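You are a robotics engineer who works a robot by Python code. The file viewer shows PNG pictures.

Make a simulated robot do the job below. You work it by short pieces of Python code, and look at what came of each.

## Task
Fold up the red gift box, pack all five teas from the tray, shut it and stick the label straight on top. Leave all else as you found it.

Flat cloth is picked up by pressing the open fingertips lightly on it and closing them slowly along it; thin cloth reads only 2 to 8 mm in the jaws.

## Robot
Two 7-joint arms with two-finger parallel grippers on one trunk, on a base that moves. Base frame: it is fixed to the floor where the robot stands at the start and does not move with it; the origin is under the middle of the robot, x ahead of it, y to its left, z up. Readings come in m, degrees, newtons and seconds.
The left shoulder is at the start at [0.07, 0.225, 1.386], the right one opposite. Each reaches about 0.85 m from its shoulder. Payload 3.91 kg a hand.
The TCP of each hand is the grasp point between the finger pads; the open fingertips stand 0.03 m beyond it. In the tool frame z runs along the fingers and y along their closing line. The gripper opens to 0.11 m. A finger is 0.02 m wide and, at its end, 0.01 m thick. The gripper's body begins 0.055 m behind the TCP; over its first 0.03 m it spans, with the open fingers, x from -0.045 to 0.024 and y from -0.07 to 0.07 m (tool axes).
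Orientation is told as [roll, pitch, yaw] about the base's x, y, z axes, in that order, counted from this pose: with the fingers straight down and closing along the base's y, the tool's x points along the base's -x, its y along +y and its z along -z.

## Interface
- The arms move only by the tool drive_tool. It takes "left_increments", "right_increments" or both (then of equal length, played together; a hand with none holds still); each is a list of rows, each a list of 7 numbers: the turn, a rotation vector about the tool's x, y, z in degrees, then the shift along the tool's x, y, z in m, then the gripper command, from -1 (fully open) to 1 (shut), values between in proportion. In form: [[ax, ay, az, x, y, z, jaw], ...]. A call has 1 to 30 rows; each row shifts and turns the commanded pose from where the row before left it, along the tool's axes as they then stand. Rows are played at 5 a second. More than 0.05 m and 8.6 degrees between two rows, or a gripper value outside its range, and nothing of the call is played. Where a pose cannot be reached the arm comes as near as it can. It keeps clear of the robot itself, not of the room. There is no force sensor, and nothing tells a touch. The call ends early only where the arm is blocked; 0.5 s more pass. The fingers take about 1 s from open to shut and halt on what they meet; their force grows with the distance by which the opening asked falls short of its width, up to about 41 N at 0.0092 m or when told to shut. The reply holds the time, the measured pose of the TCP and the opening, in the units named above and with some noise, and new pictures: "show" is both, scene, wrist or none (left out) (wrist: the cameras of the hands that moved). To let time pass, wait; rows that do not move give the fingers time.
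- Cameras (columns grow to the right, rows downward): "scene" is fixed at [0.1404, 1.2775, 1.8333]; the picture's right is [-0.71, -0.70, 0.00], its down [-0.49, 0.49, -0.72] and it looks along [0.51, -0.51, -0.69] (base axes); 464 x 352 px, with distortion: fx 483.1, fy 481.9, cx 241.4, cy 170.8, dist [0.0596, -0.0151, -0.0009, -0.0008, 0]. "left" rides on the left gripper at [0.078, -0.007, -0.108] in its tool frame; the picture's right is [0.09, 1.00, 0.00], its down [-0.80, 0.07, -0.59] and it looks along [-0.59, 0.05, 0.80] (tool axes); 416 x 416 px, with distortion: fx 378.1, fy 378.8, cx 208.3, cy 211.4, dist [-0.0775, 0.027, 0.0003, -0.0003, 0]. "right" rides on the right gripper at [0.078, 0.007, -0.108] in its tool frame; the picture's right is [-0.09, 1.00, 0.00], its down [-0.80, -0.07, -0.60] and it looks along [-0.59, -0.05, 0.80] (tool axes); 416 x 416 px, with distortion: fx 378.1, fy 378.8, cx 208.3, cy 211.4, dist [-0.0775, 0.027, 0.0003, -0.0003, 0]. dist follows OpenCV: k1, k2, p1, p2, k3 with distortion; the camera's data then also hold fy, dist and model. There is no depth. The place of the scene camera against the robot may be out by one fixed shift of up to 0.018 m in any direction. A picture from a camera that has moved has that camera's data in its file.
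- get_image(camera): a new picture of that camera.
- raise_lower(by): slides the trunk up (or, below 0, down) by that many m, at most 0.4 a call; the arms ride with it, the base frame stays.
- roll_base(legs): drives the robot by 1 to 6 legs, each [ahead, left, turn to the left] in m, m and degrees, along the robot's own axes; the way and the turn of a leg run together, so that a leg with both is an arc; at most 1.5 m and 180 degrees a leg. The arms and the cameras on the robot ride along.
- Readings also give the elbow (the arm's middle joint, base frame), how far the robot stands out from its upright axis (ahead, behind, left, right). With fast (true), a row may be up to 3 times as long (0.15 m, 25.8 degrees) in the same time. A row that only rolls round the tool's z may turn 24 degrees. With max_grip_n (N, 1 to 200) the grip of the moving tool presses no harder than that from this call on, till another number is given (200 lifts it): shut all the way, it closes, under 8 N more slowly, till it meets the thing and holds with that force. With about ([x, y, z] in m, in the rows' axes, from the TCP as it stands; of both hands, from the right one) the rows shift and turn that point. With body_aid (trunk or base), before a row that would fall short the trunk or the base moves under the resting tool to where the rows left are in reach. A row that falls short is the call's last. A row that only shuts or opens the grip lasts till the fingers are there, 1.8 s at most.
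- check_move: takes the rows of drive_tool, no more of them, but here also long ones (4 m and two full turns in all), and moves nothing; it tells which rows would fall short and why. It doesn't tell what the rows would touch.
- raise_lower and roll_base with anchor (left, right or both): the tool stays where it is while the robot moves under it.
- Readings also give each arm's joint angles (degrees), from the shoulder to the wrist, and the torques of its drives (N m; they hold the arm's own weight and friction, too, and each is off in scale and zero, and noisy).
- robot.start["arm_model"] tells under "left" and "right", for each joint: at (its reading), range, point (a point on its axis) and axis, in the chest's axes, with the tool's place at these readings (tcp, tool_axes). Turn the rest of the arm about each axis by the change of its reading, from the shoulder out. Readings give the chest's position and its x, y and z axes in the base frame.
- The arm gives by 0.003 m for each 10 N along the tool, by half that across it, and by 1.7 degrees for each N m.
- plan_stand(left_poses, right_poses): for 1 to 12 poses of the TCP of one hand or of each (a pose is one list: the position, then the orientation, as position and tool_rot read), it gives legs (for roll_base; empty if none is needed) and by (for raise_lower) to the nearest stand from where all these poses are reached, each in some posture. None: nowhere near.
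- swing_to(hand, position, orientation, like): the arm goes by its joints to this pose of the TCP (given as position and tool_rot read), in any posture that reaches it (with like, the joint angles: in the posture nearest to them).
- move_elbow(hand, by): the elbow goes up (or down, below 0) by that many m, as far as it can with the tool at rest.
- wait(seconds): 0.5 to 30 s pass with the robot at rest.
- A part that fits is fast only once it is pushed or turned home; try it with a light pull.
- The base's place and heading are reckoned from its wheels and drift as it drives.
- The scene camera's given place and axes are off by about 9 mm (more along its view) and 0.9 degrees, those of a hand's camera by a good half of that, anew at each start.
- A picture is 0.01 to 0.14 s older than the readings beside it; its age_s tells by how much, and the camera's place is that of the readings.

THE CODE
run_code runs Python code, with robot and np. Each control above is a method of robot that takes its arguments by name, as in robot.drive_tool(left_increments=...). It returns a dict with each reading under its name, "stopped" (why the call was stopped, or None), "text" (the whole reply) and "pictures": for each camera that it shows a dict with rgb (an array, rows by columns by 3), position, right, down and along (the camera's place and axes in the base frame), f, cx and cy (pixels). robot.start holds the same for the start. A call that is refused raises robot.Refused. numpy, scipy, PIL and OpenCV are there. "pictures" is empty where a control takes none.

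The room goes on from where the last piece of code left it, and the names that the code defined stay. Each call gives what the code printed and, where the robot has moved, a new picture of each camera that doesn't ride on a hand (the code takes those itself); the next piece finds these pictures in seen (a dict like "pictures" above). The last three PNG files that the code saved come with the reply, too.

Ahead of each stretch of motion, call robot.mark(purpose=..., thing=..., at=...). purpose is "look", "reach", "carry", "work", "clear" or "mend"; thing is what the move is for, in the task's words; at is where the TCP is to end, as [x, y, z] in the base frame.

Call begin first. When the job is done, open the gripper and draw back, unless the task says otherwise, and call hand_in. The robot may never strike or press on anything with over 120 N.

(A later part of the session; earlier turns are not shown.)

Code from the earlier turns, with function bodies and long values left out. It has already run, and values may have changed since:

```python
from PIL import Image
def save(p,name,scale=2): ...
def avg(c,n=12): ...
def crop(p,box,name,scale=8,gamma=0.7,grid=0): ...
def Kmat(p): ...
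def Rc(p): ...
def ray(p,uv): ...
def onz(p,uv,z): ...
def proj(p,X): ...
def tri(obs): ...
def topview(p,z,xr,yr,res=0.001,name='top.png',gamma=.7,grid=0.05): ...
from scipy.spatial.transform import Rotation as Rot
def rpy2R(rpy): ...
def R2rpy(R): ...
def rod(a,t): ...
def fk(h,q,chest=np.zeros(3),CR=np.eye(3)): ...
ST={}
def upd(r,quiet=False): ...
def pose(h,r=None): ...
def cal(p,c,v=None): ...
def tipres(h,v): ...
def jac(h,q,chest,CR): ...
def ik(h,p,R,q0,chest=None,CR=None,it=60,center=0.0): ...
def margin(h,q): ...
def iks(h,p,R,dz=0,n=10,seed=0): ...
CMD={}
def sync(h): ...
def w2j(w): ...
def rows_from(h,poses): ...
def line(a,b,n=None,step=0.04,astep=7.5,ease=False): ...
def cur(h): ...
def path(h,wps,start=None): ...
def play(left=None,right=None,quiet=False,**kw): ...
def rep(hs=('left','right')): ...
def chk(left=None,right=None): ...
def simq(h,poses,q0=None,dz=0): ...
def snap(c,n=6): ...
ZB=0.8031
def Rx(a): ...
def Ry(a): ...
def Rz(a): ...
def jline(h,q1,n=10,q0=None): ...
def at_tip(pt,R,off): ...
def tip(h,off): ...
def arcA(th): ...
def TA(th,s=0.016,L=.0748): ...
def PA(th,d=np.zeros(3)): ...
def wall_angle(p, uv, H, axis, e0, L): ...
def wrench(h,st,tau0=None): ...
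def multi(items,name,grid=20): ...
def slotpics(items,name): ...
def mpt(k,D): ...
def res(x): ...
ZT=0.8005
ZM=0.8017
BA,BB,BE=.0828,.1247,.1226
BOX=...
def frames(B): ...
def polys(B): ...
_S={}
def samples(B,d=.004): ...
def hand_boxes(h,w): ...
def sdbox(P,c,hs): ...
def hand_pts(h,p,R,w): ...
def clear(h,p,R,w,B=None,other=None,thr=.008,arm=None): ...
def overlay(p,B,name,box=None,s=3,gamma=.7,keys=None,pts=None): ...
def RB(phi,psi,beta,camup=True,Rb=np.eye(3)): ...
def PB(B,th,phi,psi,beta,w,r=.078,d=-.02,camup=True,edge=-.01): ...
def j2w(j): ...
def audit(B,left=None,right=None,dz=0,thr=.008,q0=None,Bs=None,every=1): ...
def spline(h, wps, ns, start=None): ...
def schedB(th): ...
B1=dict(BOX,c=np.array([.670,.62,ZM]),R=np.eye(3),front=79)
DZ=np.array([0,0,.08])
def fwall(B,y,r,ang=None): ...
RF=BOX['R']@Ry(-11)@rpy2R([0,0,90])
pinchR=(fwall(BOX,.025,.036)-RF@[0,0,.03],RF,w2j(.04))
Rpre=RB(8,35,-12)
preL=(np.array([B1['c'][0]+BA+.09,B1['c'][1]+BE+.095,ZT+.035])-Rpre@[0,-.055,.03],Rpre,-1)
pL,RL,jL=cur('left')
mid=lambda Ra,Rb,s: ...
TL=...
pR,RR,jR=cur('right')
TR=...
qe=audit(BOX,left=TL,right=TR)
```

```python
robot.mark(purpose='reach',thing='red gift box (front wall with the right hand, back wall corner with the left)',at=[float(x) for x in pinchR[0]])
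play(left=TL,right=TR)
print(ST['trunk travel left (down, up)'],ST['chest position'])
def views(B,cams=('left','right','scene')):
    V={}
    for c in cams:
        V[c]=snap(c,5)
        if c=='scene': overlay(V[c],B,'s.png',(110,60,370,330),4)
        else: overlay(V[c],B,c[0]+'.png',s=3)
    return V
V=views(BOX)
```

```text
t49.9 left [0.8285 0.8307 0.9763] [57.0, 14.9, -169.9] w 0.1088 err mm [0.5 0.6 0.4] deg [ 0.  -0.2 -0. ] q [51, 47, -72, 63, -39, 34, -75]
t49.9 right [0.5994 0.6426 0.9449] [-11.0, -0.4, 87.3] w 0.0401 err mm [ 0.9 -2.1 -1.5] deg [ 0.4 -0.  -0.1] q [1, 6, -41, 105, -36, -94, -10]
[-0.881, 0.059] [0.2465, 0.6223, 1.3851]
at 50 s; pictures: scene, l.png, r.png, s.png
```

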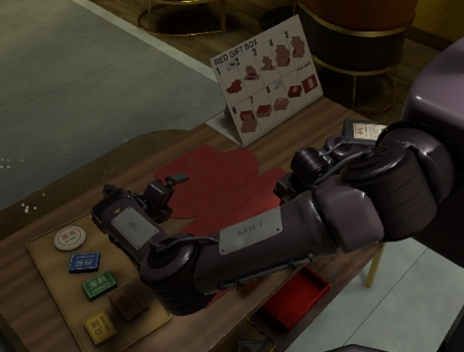

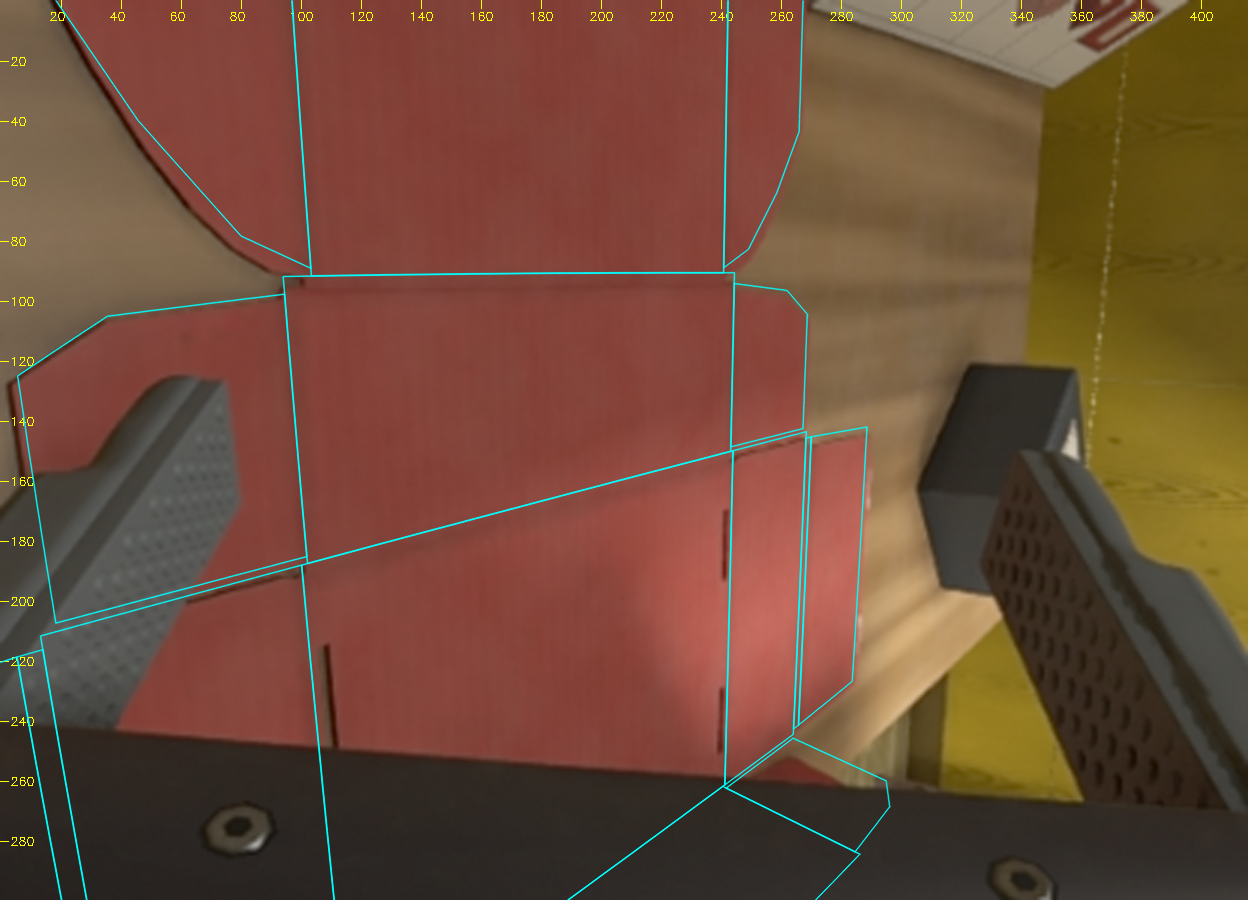

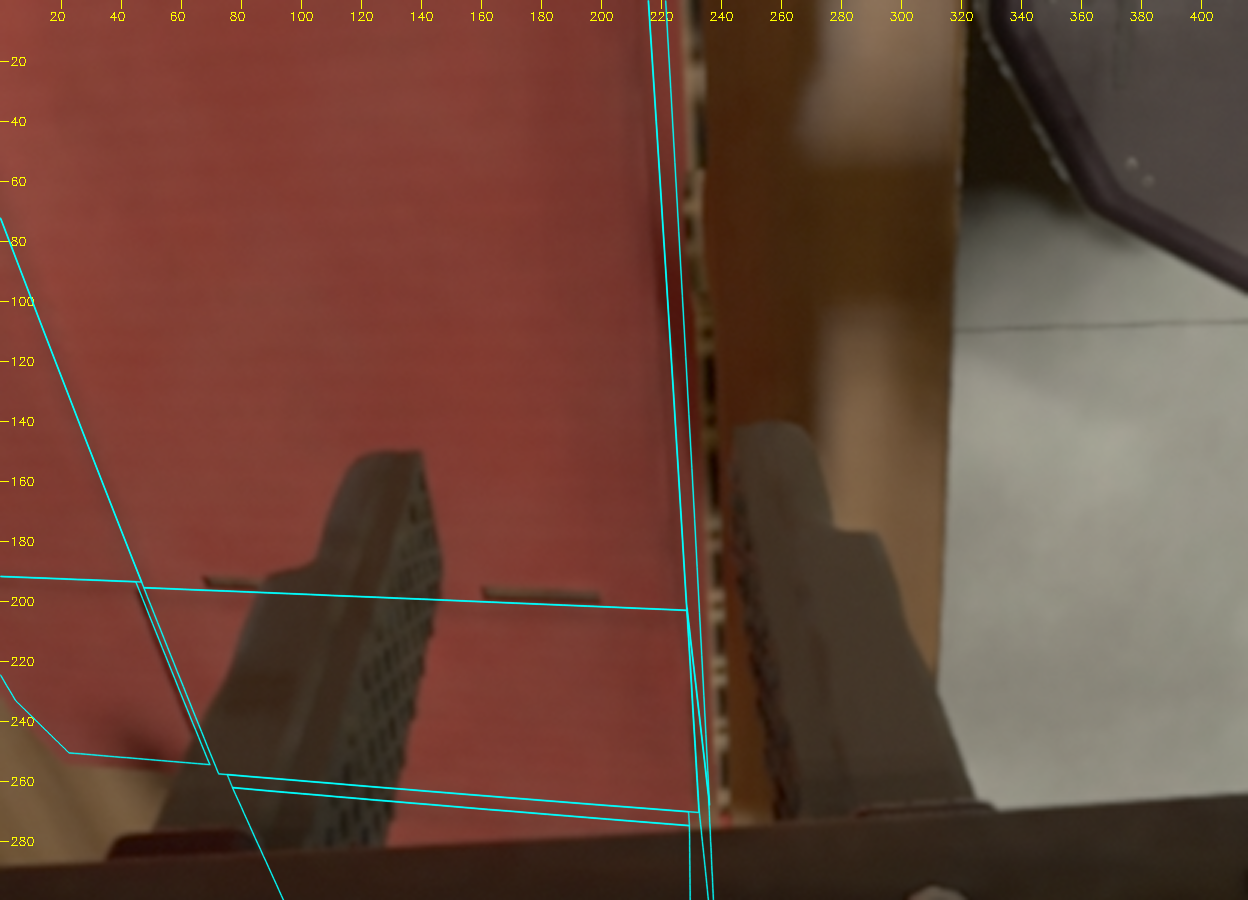

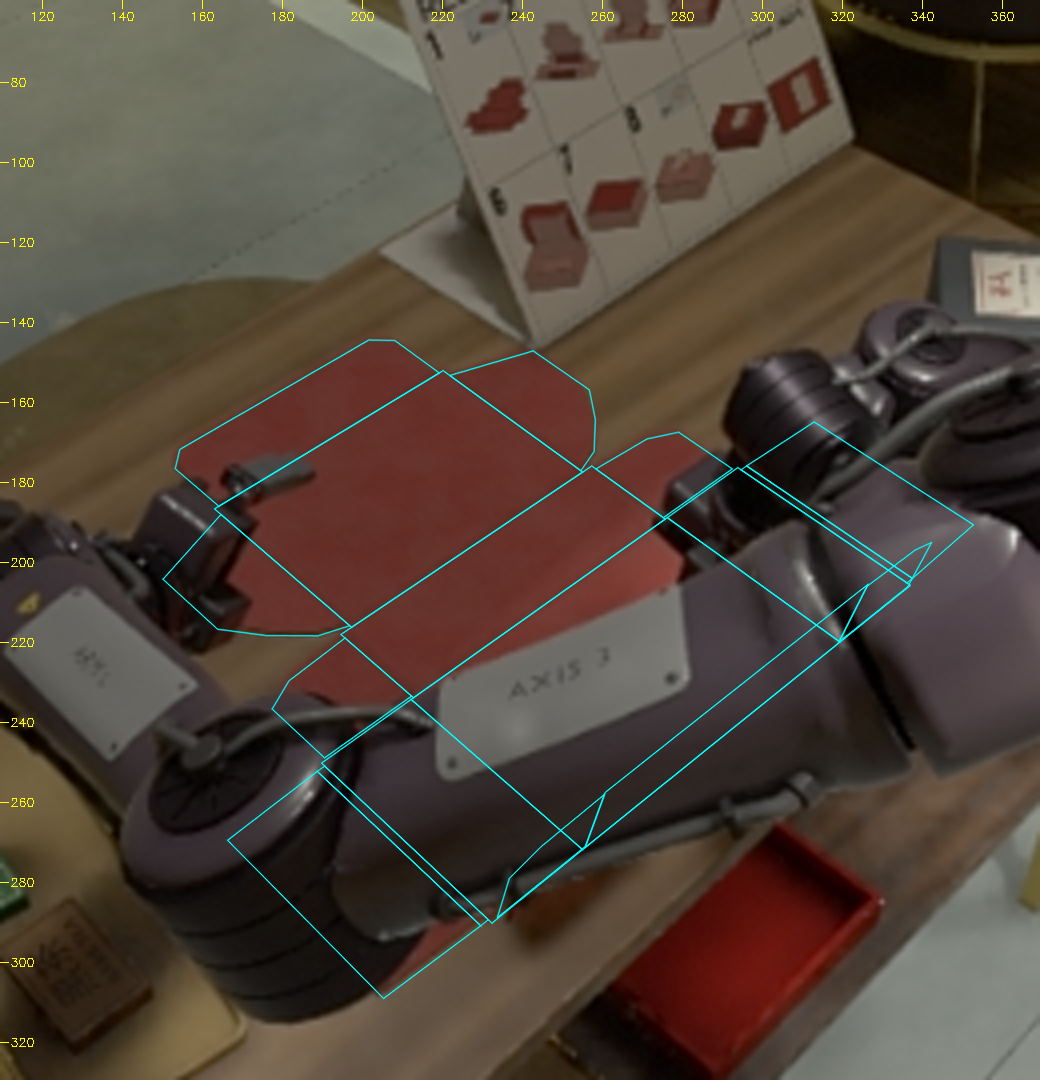

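```python
import inspect
_src_frames=frames
def frames(B):
    F=_src_frames(B)
    for S in 'LR': F['flap'+S]=F['flap'+S][:4]+([(0,.001),(.012,.002),(.027,.011),(.051,.035),(.069,.063),(.069,.128),(0,.152)],)
    return F
_S.clear();BOX['front']=76
def trunk(by,**kw):
    c0=np.array(ST['chest position']);r=upd(robot.raise_lower(by=by,**kw),True);d=np.array(ST['chest position'])-c0
    for h in CMD:
        if kw.get('anchor') not in(h,'both'): CMD[h]=(CMD[h][0]+[0,0,d[2]],CMD[h][1])
    print(r['stopped'],d.round(4));rep()
trunk(-.08)
p,R,j=cur('right')
play(right=[(p+[-.002,0,0],R,w2j(.02)),(p+[-.002,0,0],R,1),(p+[-.002,0,0],R,1)],max_grip_n=30)
V=views(BOX,('left','right'))
```

```text
None [ 0.0003  0.0007 -0.0799]
t51.5 left [0.829  0.8305 0.8969] [57.0, 14.9, -169.9] w 0.1088 err mm [1.  0.4 0.9] deg [ 0.  -0.2 -0. ] q [51, 47, -72, 63, -39, 35, -76]
t51.5 right [0.5983 0.6444 0.866 ] [-11.0, -0.4, 87.3] w 0.0401 err mm [-0.2 -0.3 -0.5] deg [ 0.4 -0.  -0.1] q [1, 6, -41, 105, -35, -94, -10]
t54.0 right [0.5964 0.6434 0.8669] [-11.1, -0.1, 87.4] w 0.0025 err mm [-0.1 -1.3  0.4] deg [ 0.1 -0.1 -0. ] q [1, 6, -41, 105, -35, -95, -10]
at 54 s; pictures: scene, l.png, r.png
```

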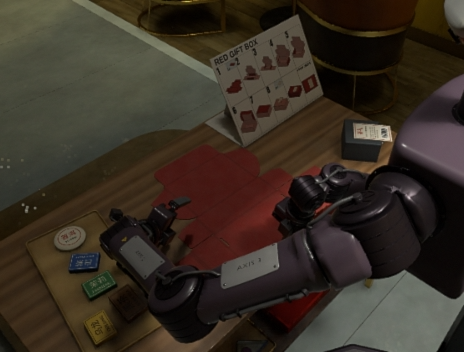

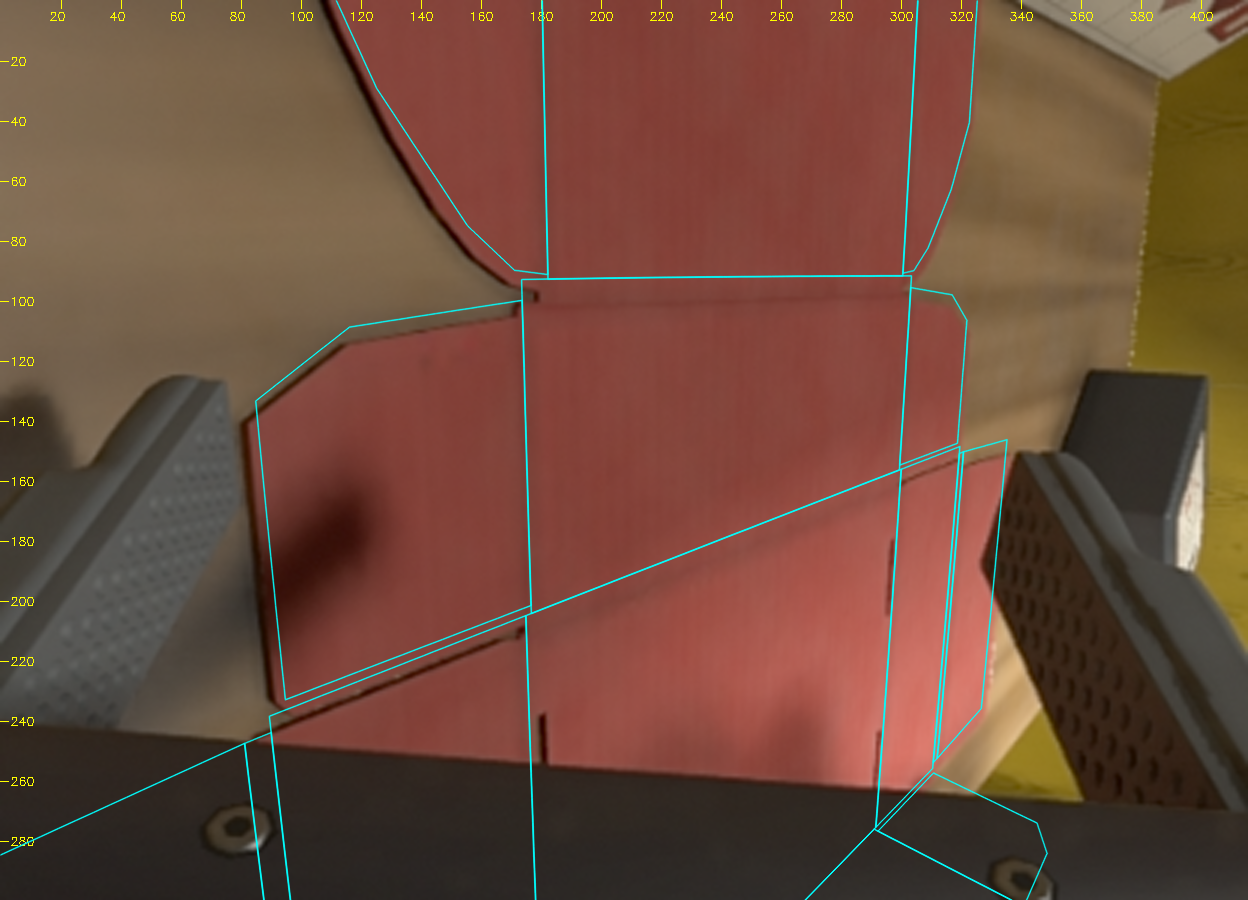

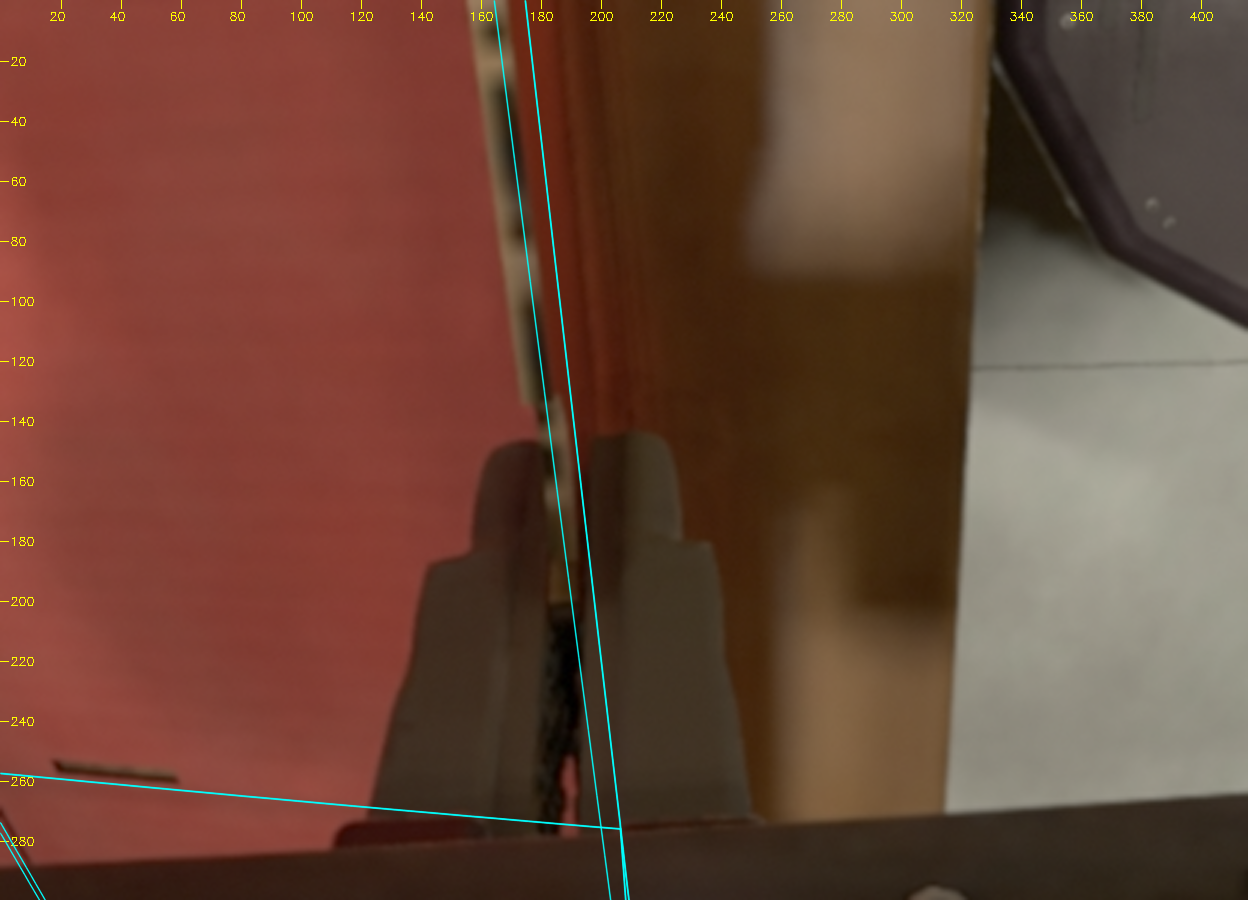

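```python
HB=.0758
BOX.update(c=np.array([.6905,.6155,ZM]),front=79)
gR=(BOX['R'].T@(CMD['right'][0]-BOX['c']),BOX['R'].T@CMD['right'][1])
def carryR(c,Rb,roll=0,lift=0,piv=-.2,g=None,jaw=1):
    g=g or gR;pv=np.array([0,piv,0]);Q=Rx(roll)
    return (c+Rb@(Q@(g[0]-pv)+pv)+[0,0,lift],Rb@Q@g[1],jaw)
TR=[carryR(BOX['c']+(B1['c']-BOX['c'])*s,Rz(-2.6*(1-s)),9.5*s,.005*min(1,2*s)) for s in(.1,.3,.55,.8,1)]
chk(right=TR)
robot.mark(purpose='work',thing='red gift box (tip its left side up)',at=[float(x) for x in TR[-1][0]])
play(right=TR)
Br=dict(B1,R=Rx(9.5),c=B1['c']+Rx(9.5)@[0,.2,0]-[0,.2,0]+[0,0,.005])
V=views(Br,('left','scene'))
```

```text
every row is in reach
t55.4 right [0.5754 0.6295 0.907 ] [-11.1, -9.7, 89.8] w 0.0025 err mm [ 0.6 -1.7 -0.7] deg [ 0.2 -0.1 -0.2] q [-13, 2, -29, 119, -39, -93, -21]
at 55 s; pictures: scene, l.png, s.png
```

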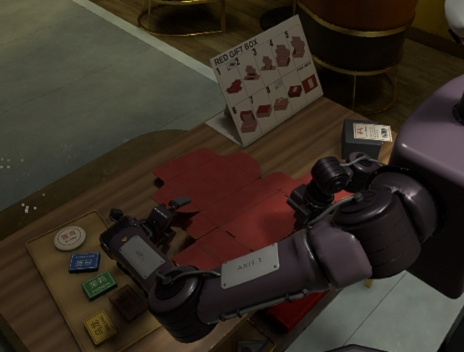

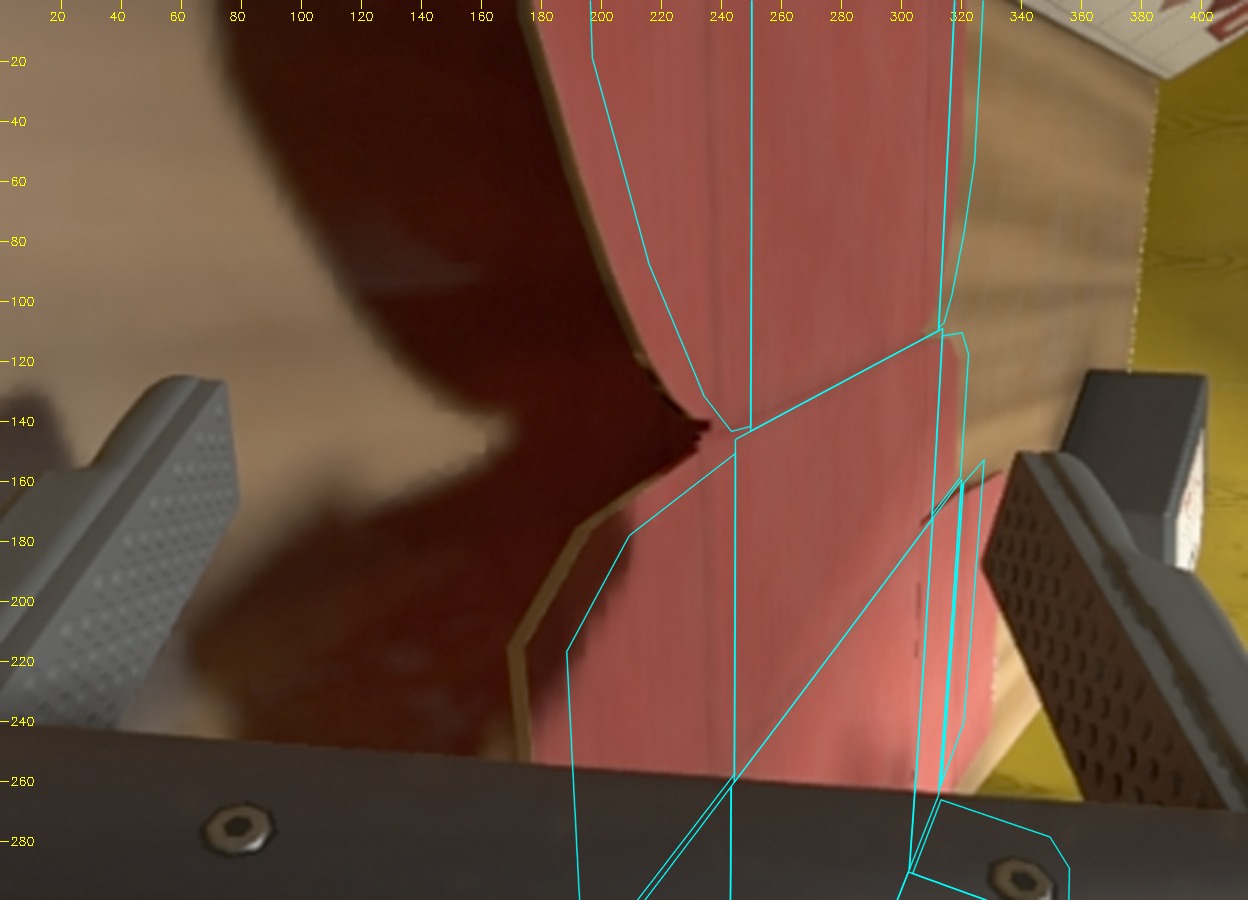

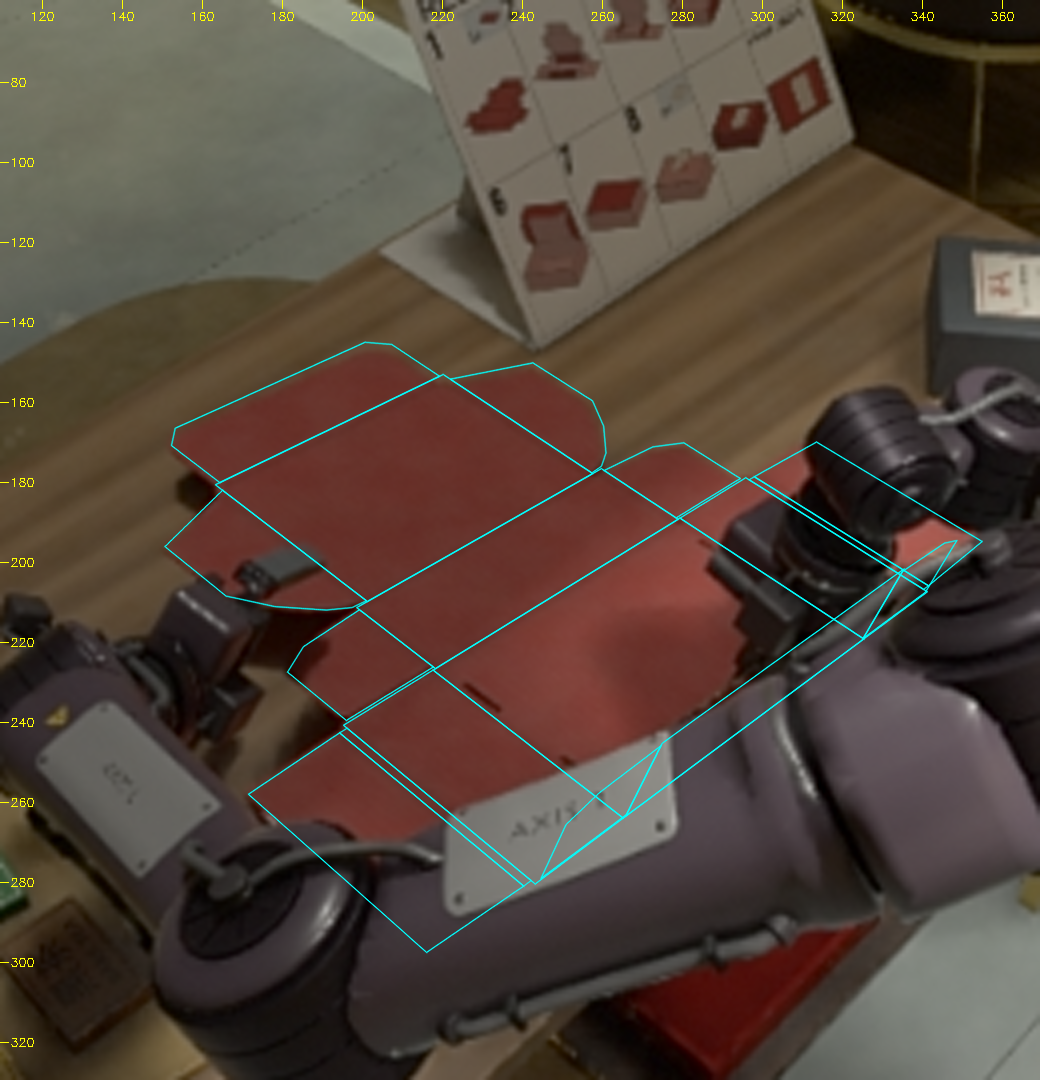

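```python
Br2=dict(Br,c=Br['c']-[0,0,.007],flapL=-3,beL=-3,outL=-4)
def schedB(th):
    f=lambda v:float(np.interp(th,[12,30,60,90,110,140],v))
    return dict(phi=f([6,26,57,86,97,105]),psi=f([20,15,6,0,0,0]),beta=f([0,2,8,13,13,13]),w=f([.11,.10,.08,.07,.07,.07]),r=f([.088,.086,.08,.075,.074,.074]),d=f([-.017,-.02,-.02,-.017,-.014,-.011]))
ins=PB(B1,12,**schedB(12));print(ins[0])
p,R,j=cur('left')
TL=spline('left',[(ins[0]+[-.002,.06,.008],mid(R,ins[1],.8),-1),ins],[3,4])
audit(Br2,left=TL,thr=.006);chk(left=TL+[PB(B1,t,**schedB(t)) for t in(20,30,45,60,75,90,100,110,120,130,140)])
```

```text
[0.84259682 0.73497967 0.8814721 ]
6 left e0.000  [(2, 'palm', 'beL')]
every row is in reach
at 55 s; pictures: scene
```

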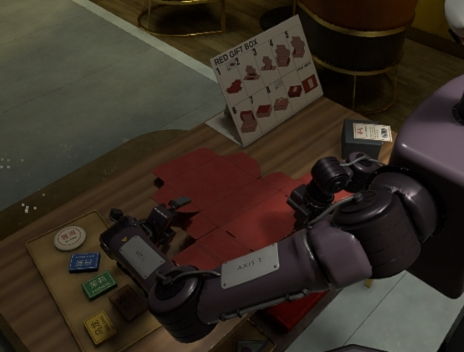

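```python
robot.mark(purpose='reach',thing='red gift box (under the back wall)',at=[float(x) for x in ins[0]])
TL=[(p+np.array([.002,0,0])*(i+1)/7,R,j) for i,(p,R,j) in enumerate(TL)]
play(left=TL)
a=snap('left')
robot.mark(purpose='work',thing='red gift box (set it down on the finger)',at=[float(x) for x in carryR(B1['c'],np.eye(3))[0]])
play(right=[carryR(B1['c'],np.eye(3),9.5*s,.005*s) for s in(.8,.5,.25,.05)])
b=snap('left')
Image.fromarray(np.hstack([overlay(a,Br2,None,s=2),overlay(b,dict(B1,back=14,lid=-10),None,s=2)])).save('l.png')
S=snap('scene');overlay(S,dict(B1,back=14,lid=-10),'s.png',(110,60,370,330),4);
```

```text
t57.2 left [0.8443 0.7335 0.8804] [69.9, 5.9, 179.9] w 0.1088 err mm [-0.3 -1.5 -1.1] deg [ 0.1  0.1 -0.1] q [61, 18, -93, 25, -38, 68, -73]
t58.5 right [0.5764 0.6423 0.8679] [-10.8, -0.8, 89.7] w 0.0025 err mm [ 1.6 -2.1 -0.7] deg [ 0.3  0.2 -0.3] q [-2, 8, -42, 109, -36, -95, -10]
at 59 s; pictures: scene, l.png, s.png
```

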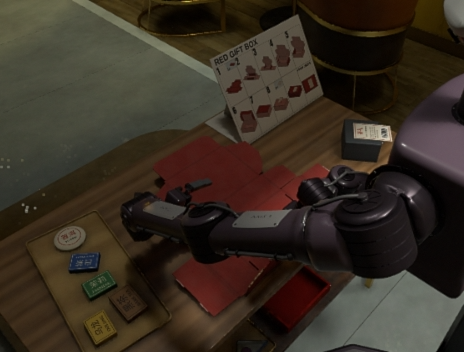

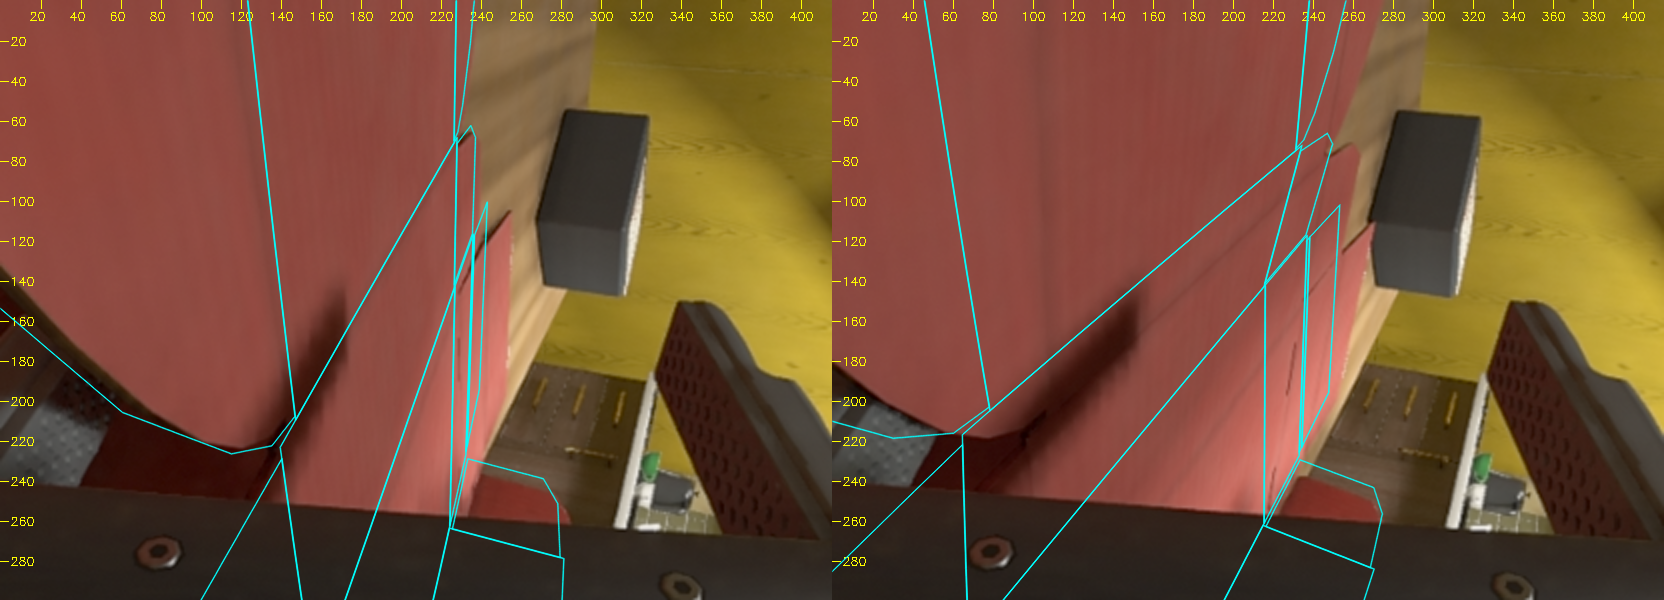

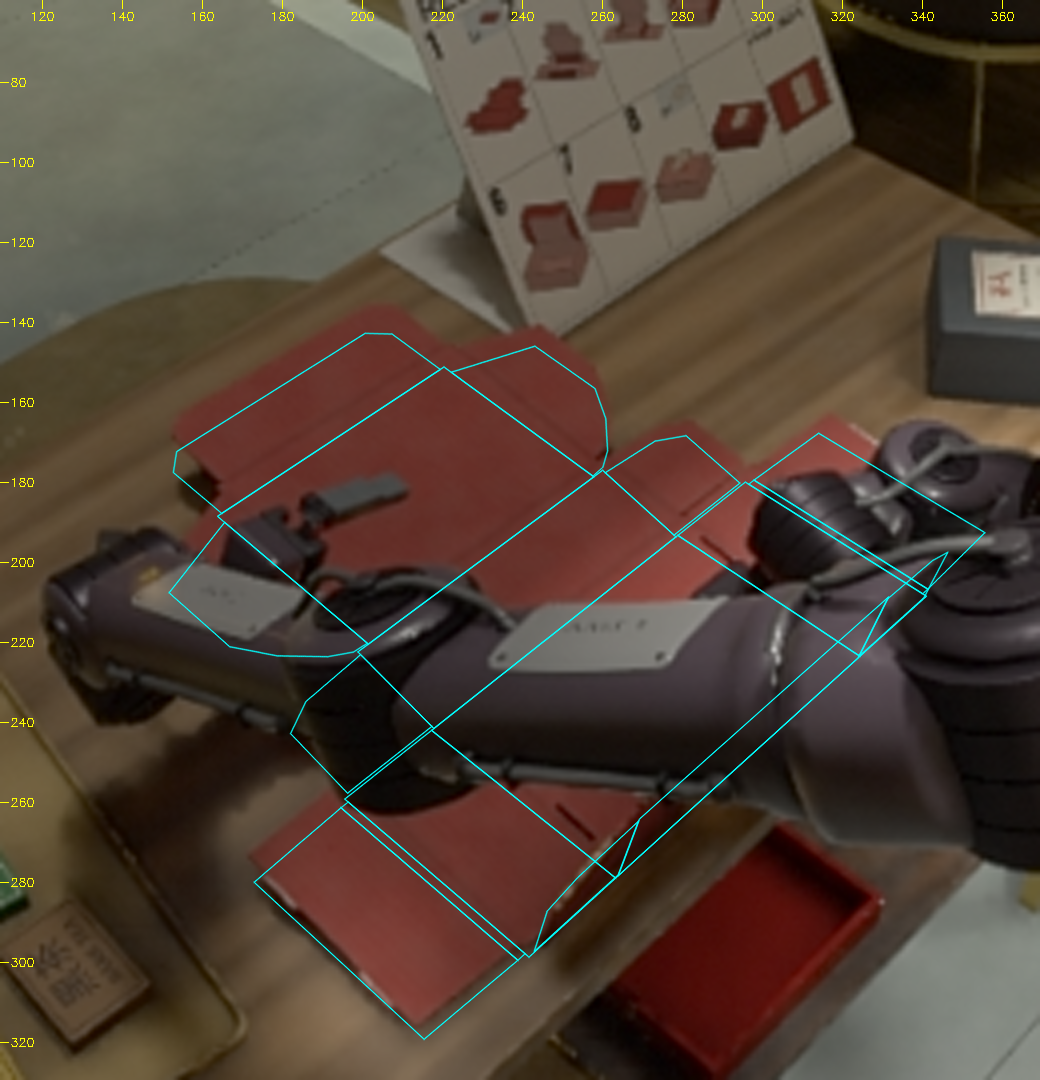

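```python
RHp=Ry(-8)@rpy2R([0,0,90])
def holdR(dz,B=B1,x=.04,y=.025): return (B['c']+B['R']@[-BA+x,y,0]+[0,0,ZB-ZM+dz]-B['R']@RHp@[0,-.055,.03],B['R']@RHp,-1)
p,R,j=cur('right')
robot.mark(purpose='work',thing='red gift box (hold the floor down)',at=[float(x) for x in holdR(0)[0]])
TR=[(p,R,0.3),(p+[-.002,0,-.003],R,-.4),(p+[-.004,0,-.008],mid(R,RHp,.5),-1),holdR(.028),holdR(.02),holdR(.012),holdR(.004),holdR(-.003),holdR(-.008)]
chk(right=TR)
play(right=TR,max_grip_n=200);print(ST['right_joint torques'])
a=snap('left');b=snap('right')
Image.fromarray(np.hstack([overlay(a,dict(B1,back=16,lid=-2),None,s=2),overlay(b,dict(B1,back=16,lid=-2,front=76),None,s=2)])).save('l.png')
```

```text
every row is in reach
t61.4 right [0.5688 0.6439 0.8235] [-9.7, -0.4, 89.5] w 0.1094 err mm [ 0.2 -1.1  6.3] deg [ 0.4 -1.7 -0.5] q [1, 11, -47, 102, -33, -88, -7]
[1.89, -0.57, 0.24, 2.17, 0.01, 0.57, 0.0]
at 61 s; pictures: scene, l.png
```

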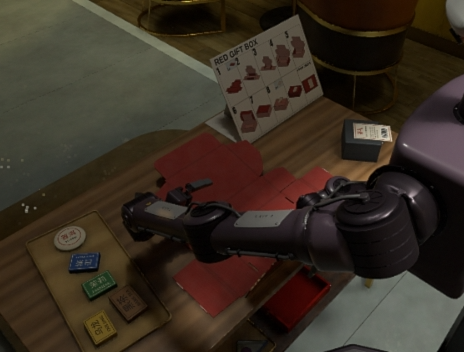

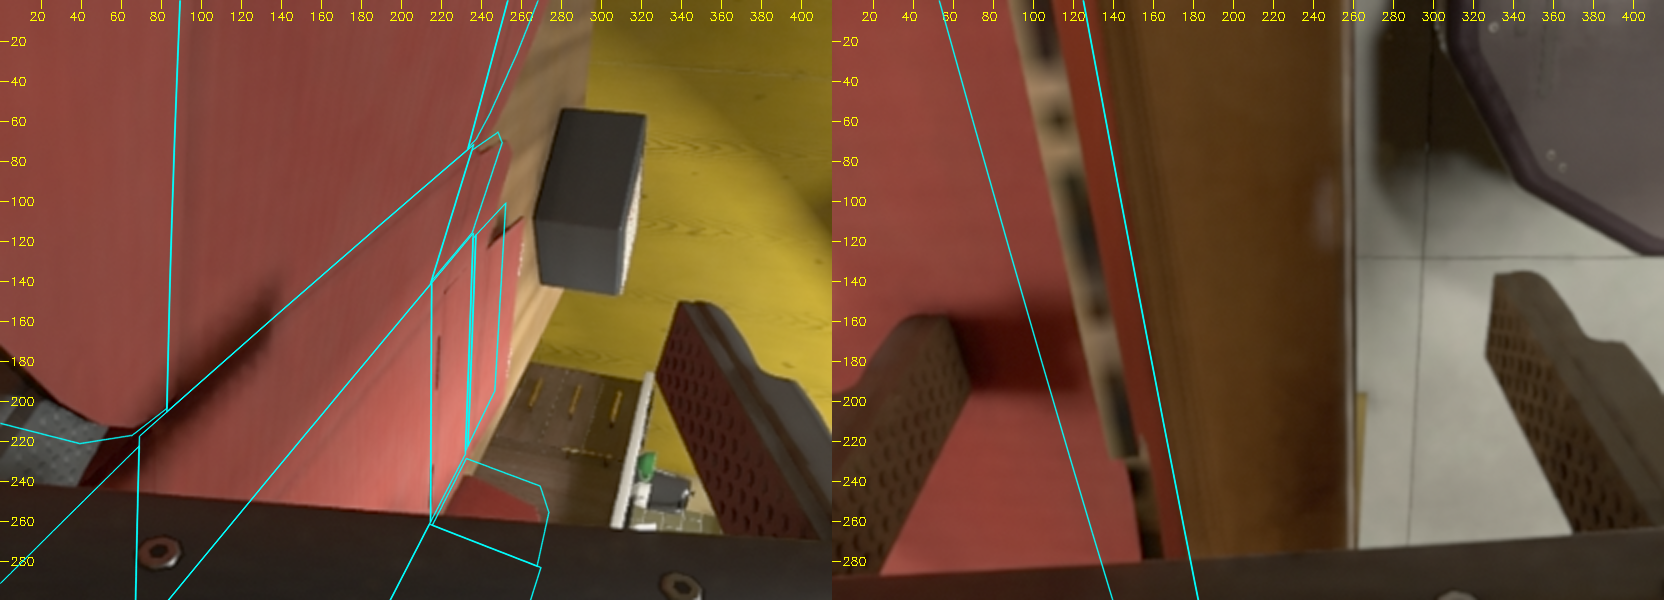

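```python
robot.mark(purpose='work',thing='red gift box (fold the back wall up)',at=[float(x) for x in PB(B1,112,**schedB(112))[0]])
TL=[PB(B1,t,**schedB(t)) for t in(15,20,26,33,40,47,54,61,68,75,82,89)]
play(left=TL);rep(['right']);print(ST['left_joint torques'])
V=views(dict(B1,back=89,lid=0,front=73),('left','scene'))
```

```text
t64.8 left [0.7218 0.7536 0.898 ] [20.7, 76.6, 110.5] w 0.0705 err mm [0.2 1.2 1.8] deg [-0.3 -0.3  0.1] q [54, 47, -95, 71, -14, 59, -138]
t64.8 right [0.5688 0.644  0.824 ] [-9.5, -0.4, 89.5] w 0.1096 err mm [ 0.2 -1.   6.8] deg [ 0.4 -1.5 -0.5] q [1, 11, -47, 102, -33, -88, -7]
[13.32, 2.69, 6.1, 2.87, 0.46, 1.07, 0.08]
at 65 s; pictures: scene, l.png, s.png
```

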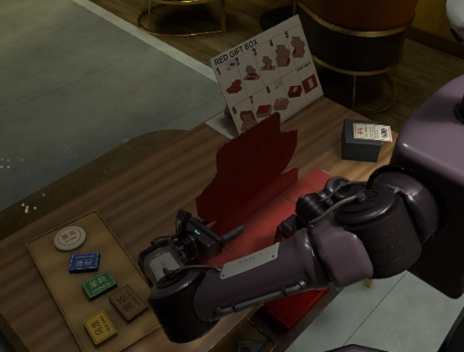

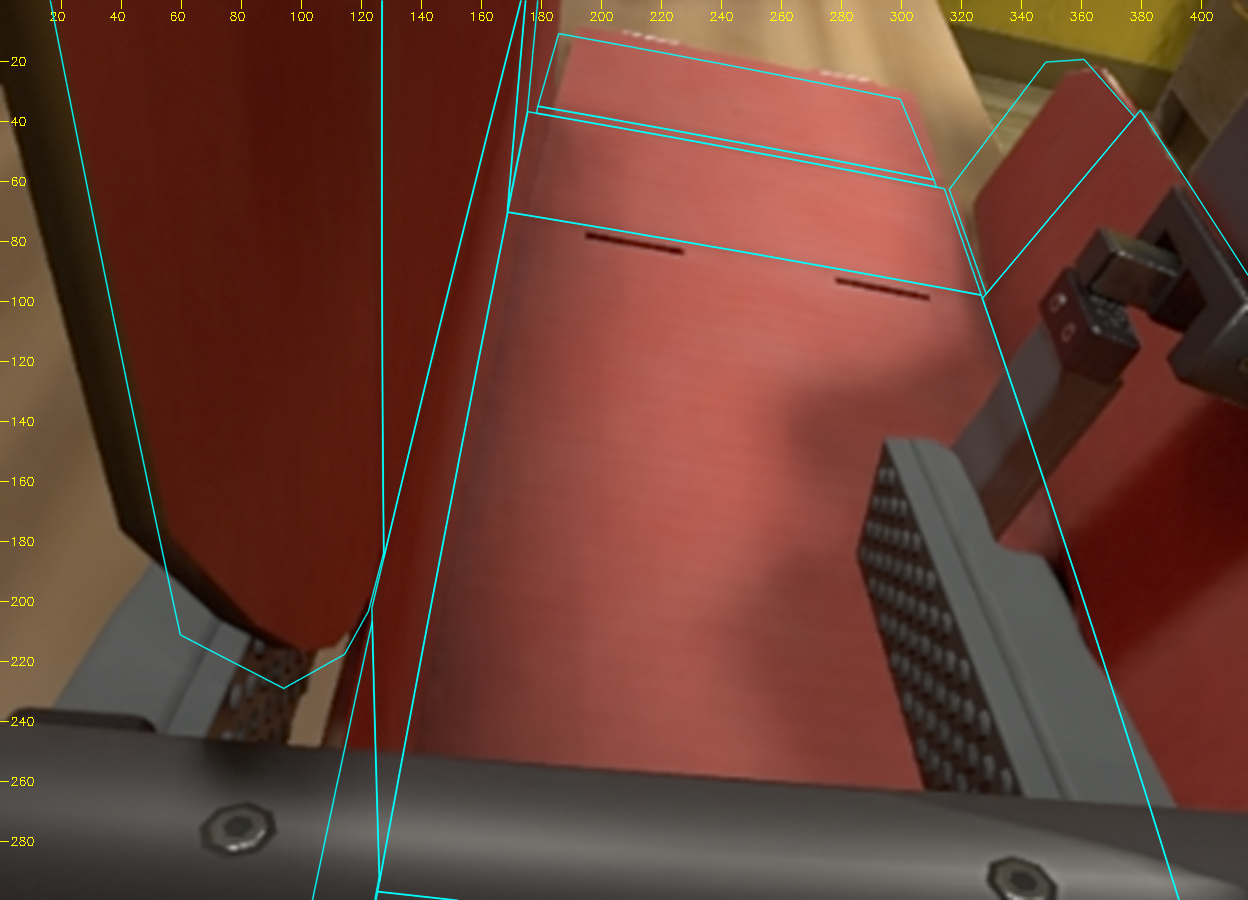

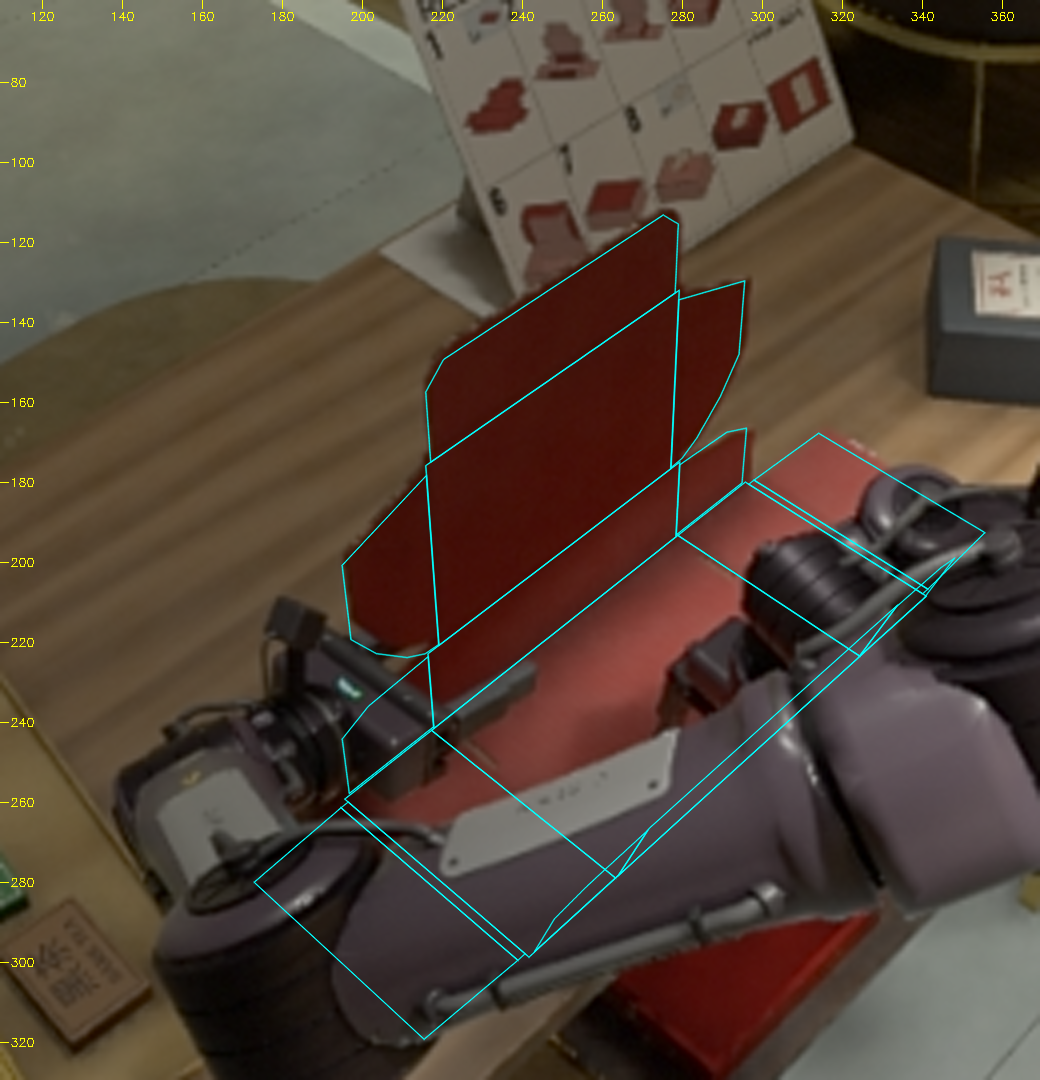

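```python
B1.update(front=73)
TL=[PB(B1,t,**schedB(t)) for t in(96,103,109,113)]
h0=holdR(.005)
TR=[holdR(-.002),h0]+[(h0[0]+[0,-d,0.0],h0[1],-1) for d in(.02,.06,.105,.15,.195,.24,.27,.28)]
audit(dict(B1,back=114,lid=5),left=[TL[-1]]*len(TR),right=TR,thr=.003)
chk(right=TR)
play(left=TL);print(ST['left_joint torques'])
V=views(dict(B1,back=113,lid=3),('left','scene'))
```

```text
0 left e0.000  [(2, 'f-', 'back'), (2, 'f-', 'flapL'), (2, 'f-', 'lid')]
0 right e0.000  [(-1, 'f-', 'floor'), (1, 'f-', 'table')]
1 left e0.000  [(2, 'f-', 'back'), (2, 'f-', 'flapL'), (2, 'f-', 'lid')]
2 left e0.000  [(2, 'f-', 'back'), (2, 'f-', 'flapL'), (2, 'f-', 'lid')]
3 left e0.000  [(2, 'f-', 'back'), (2, 'f-', 'flapL'), (2, 'f-', 'lid')]
4 left e0.000  [(2, 'f-', 'back'), (2, 'f-', 'flapL'), (2, 'f-', 'lid')]
5 left e0.000  [(2, 'f-', 'back'), (2, 'f-', 'flapL'), (2, 'f-', 'lid')]
6 left e0.000  [(2, 'f-', 'back'), (2, 'f-', 'flapL'), (2, 'f-', 'lid')]
7 left e0.000  [(2, 'f-', 'back'), (2, 'f-', 'flapL'), (2, 'f-', 'lid')]
8 left e0.000  [(2, 'f-', 'back'), (2, 'f-', 'flapL'), (2, 'f-', 'lid')]
9 left e0.000  [(2, 'f-', 'back'), (2, 'f-', 'flapL'), (2, 'f-', 'lid')]
every row is in reach
t66.0 left [0.6888 0.755  0.8847] [-32.2, 75.0, 58.7] w 0.0709 err mm [ 0.7 -0.9  2.8] deg [-0.2 -0.1 -0. ] q [50, 52, -97, 78, -7, 54, -149]
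[12.62, 4.62, 5.07, 2.03, 0.4, 0.78, 0.09]
at 66 s; pictures: scene, l.png, s.png
```

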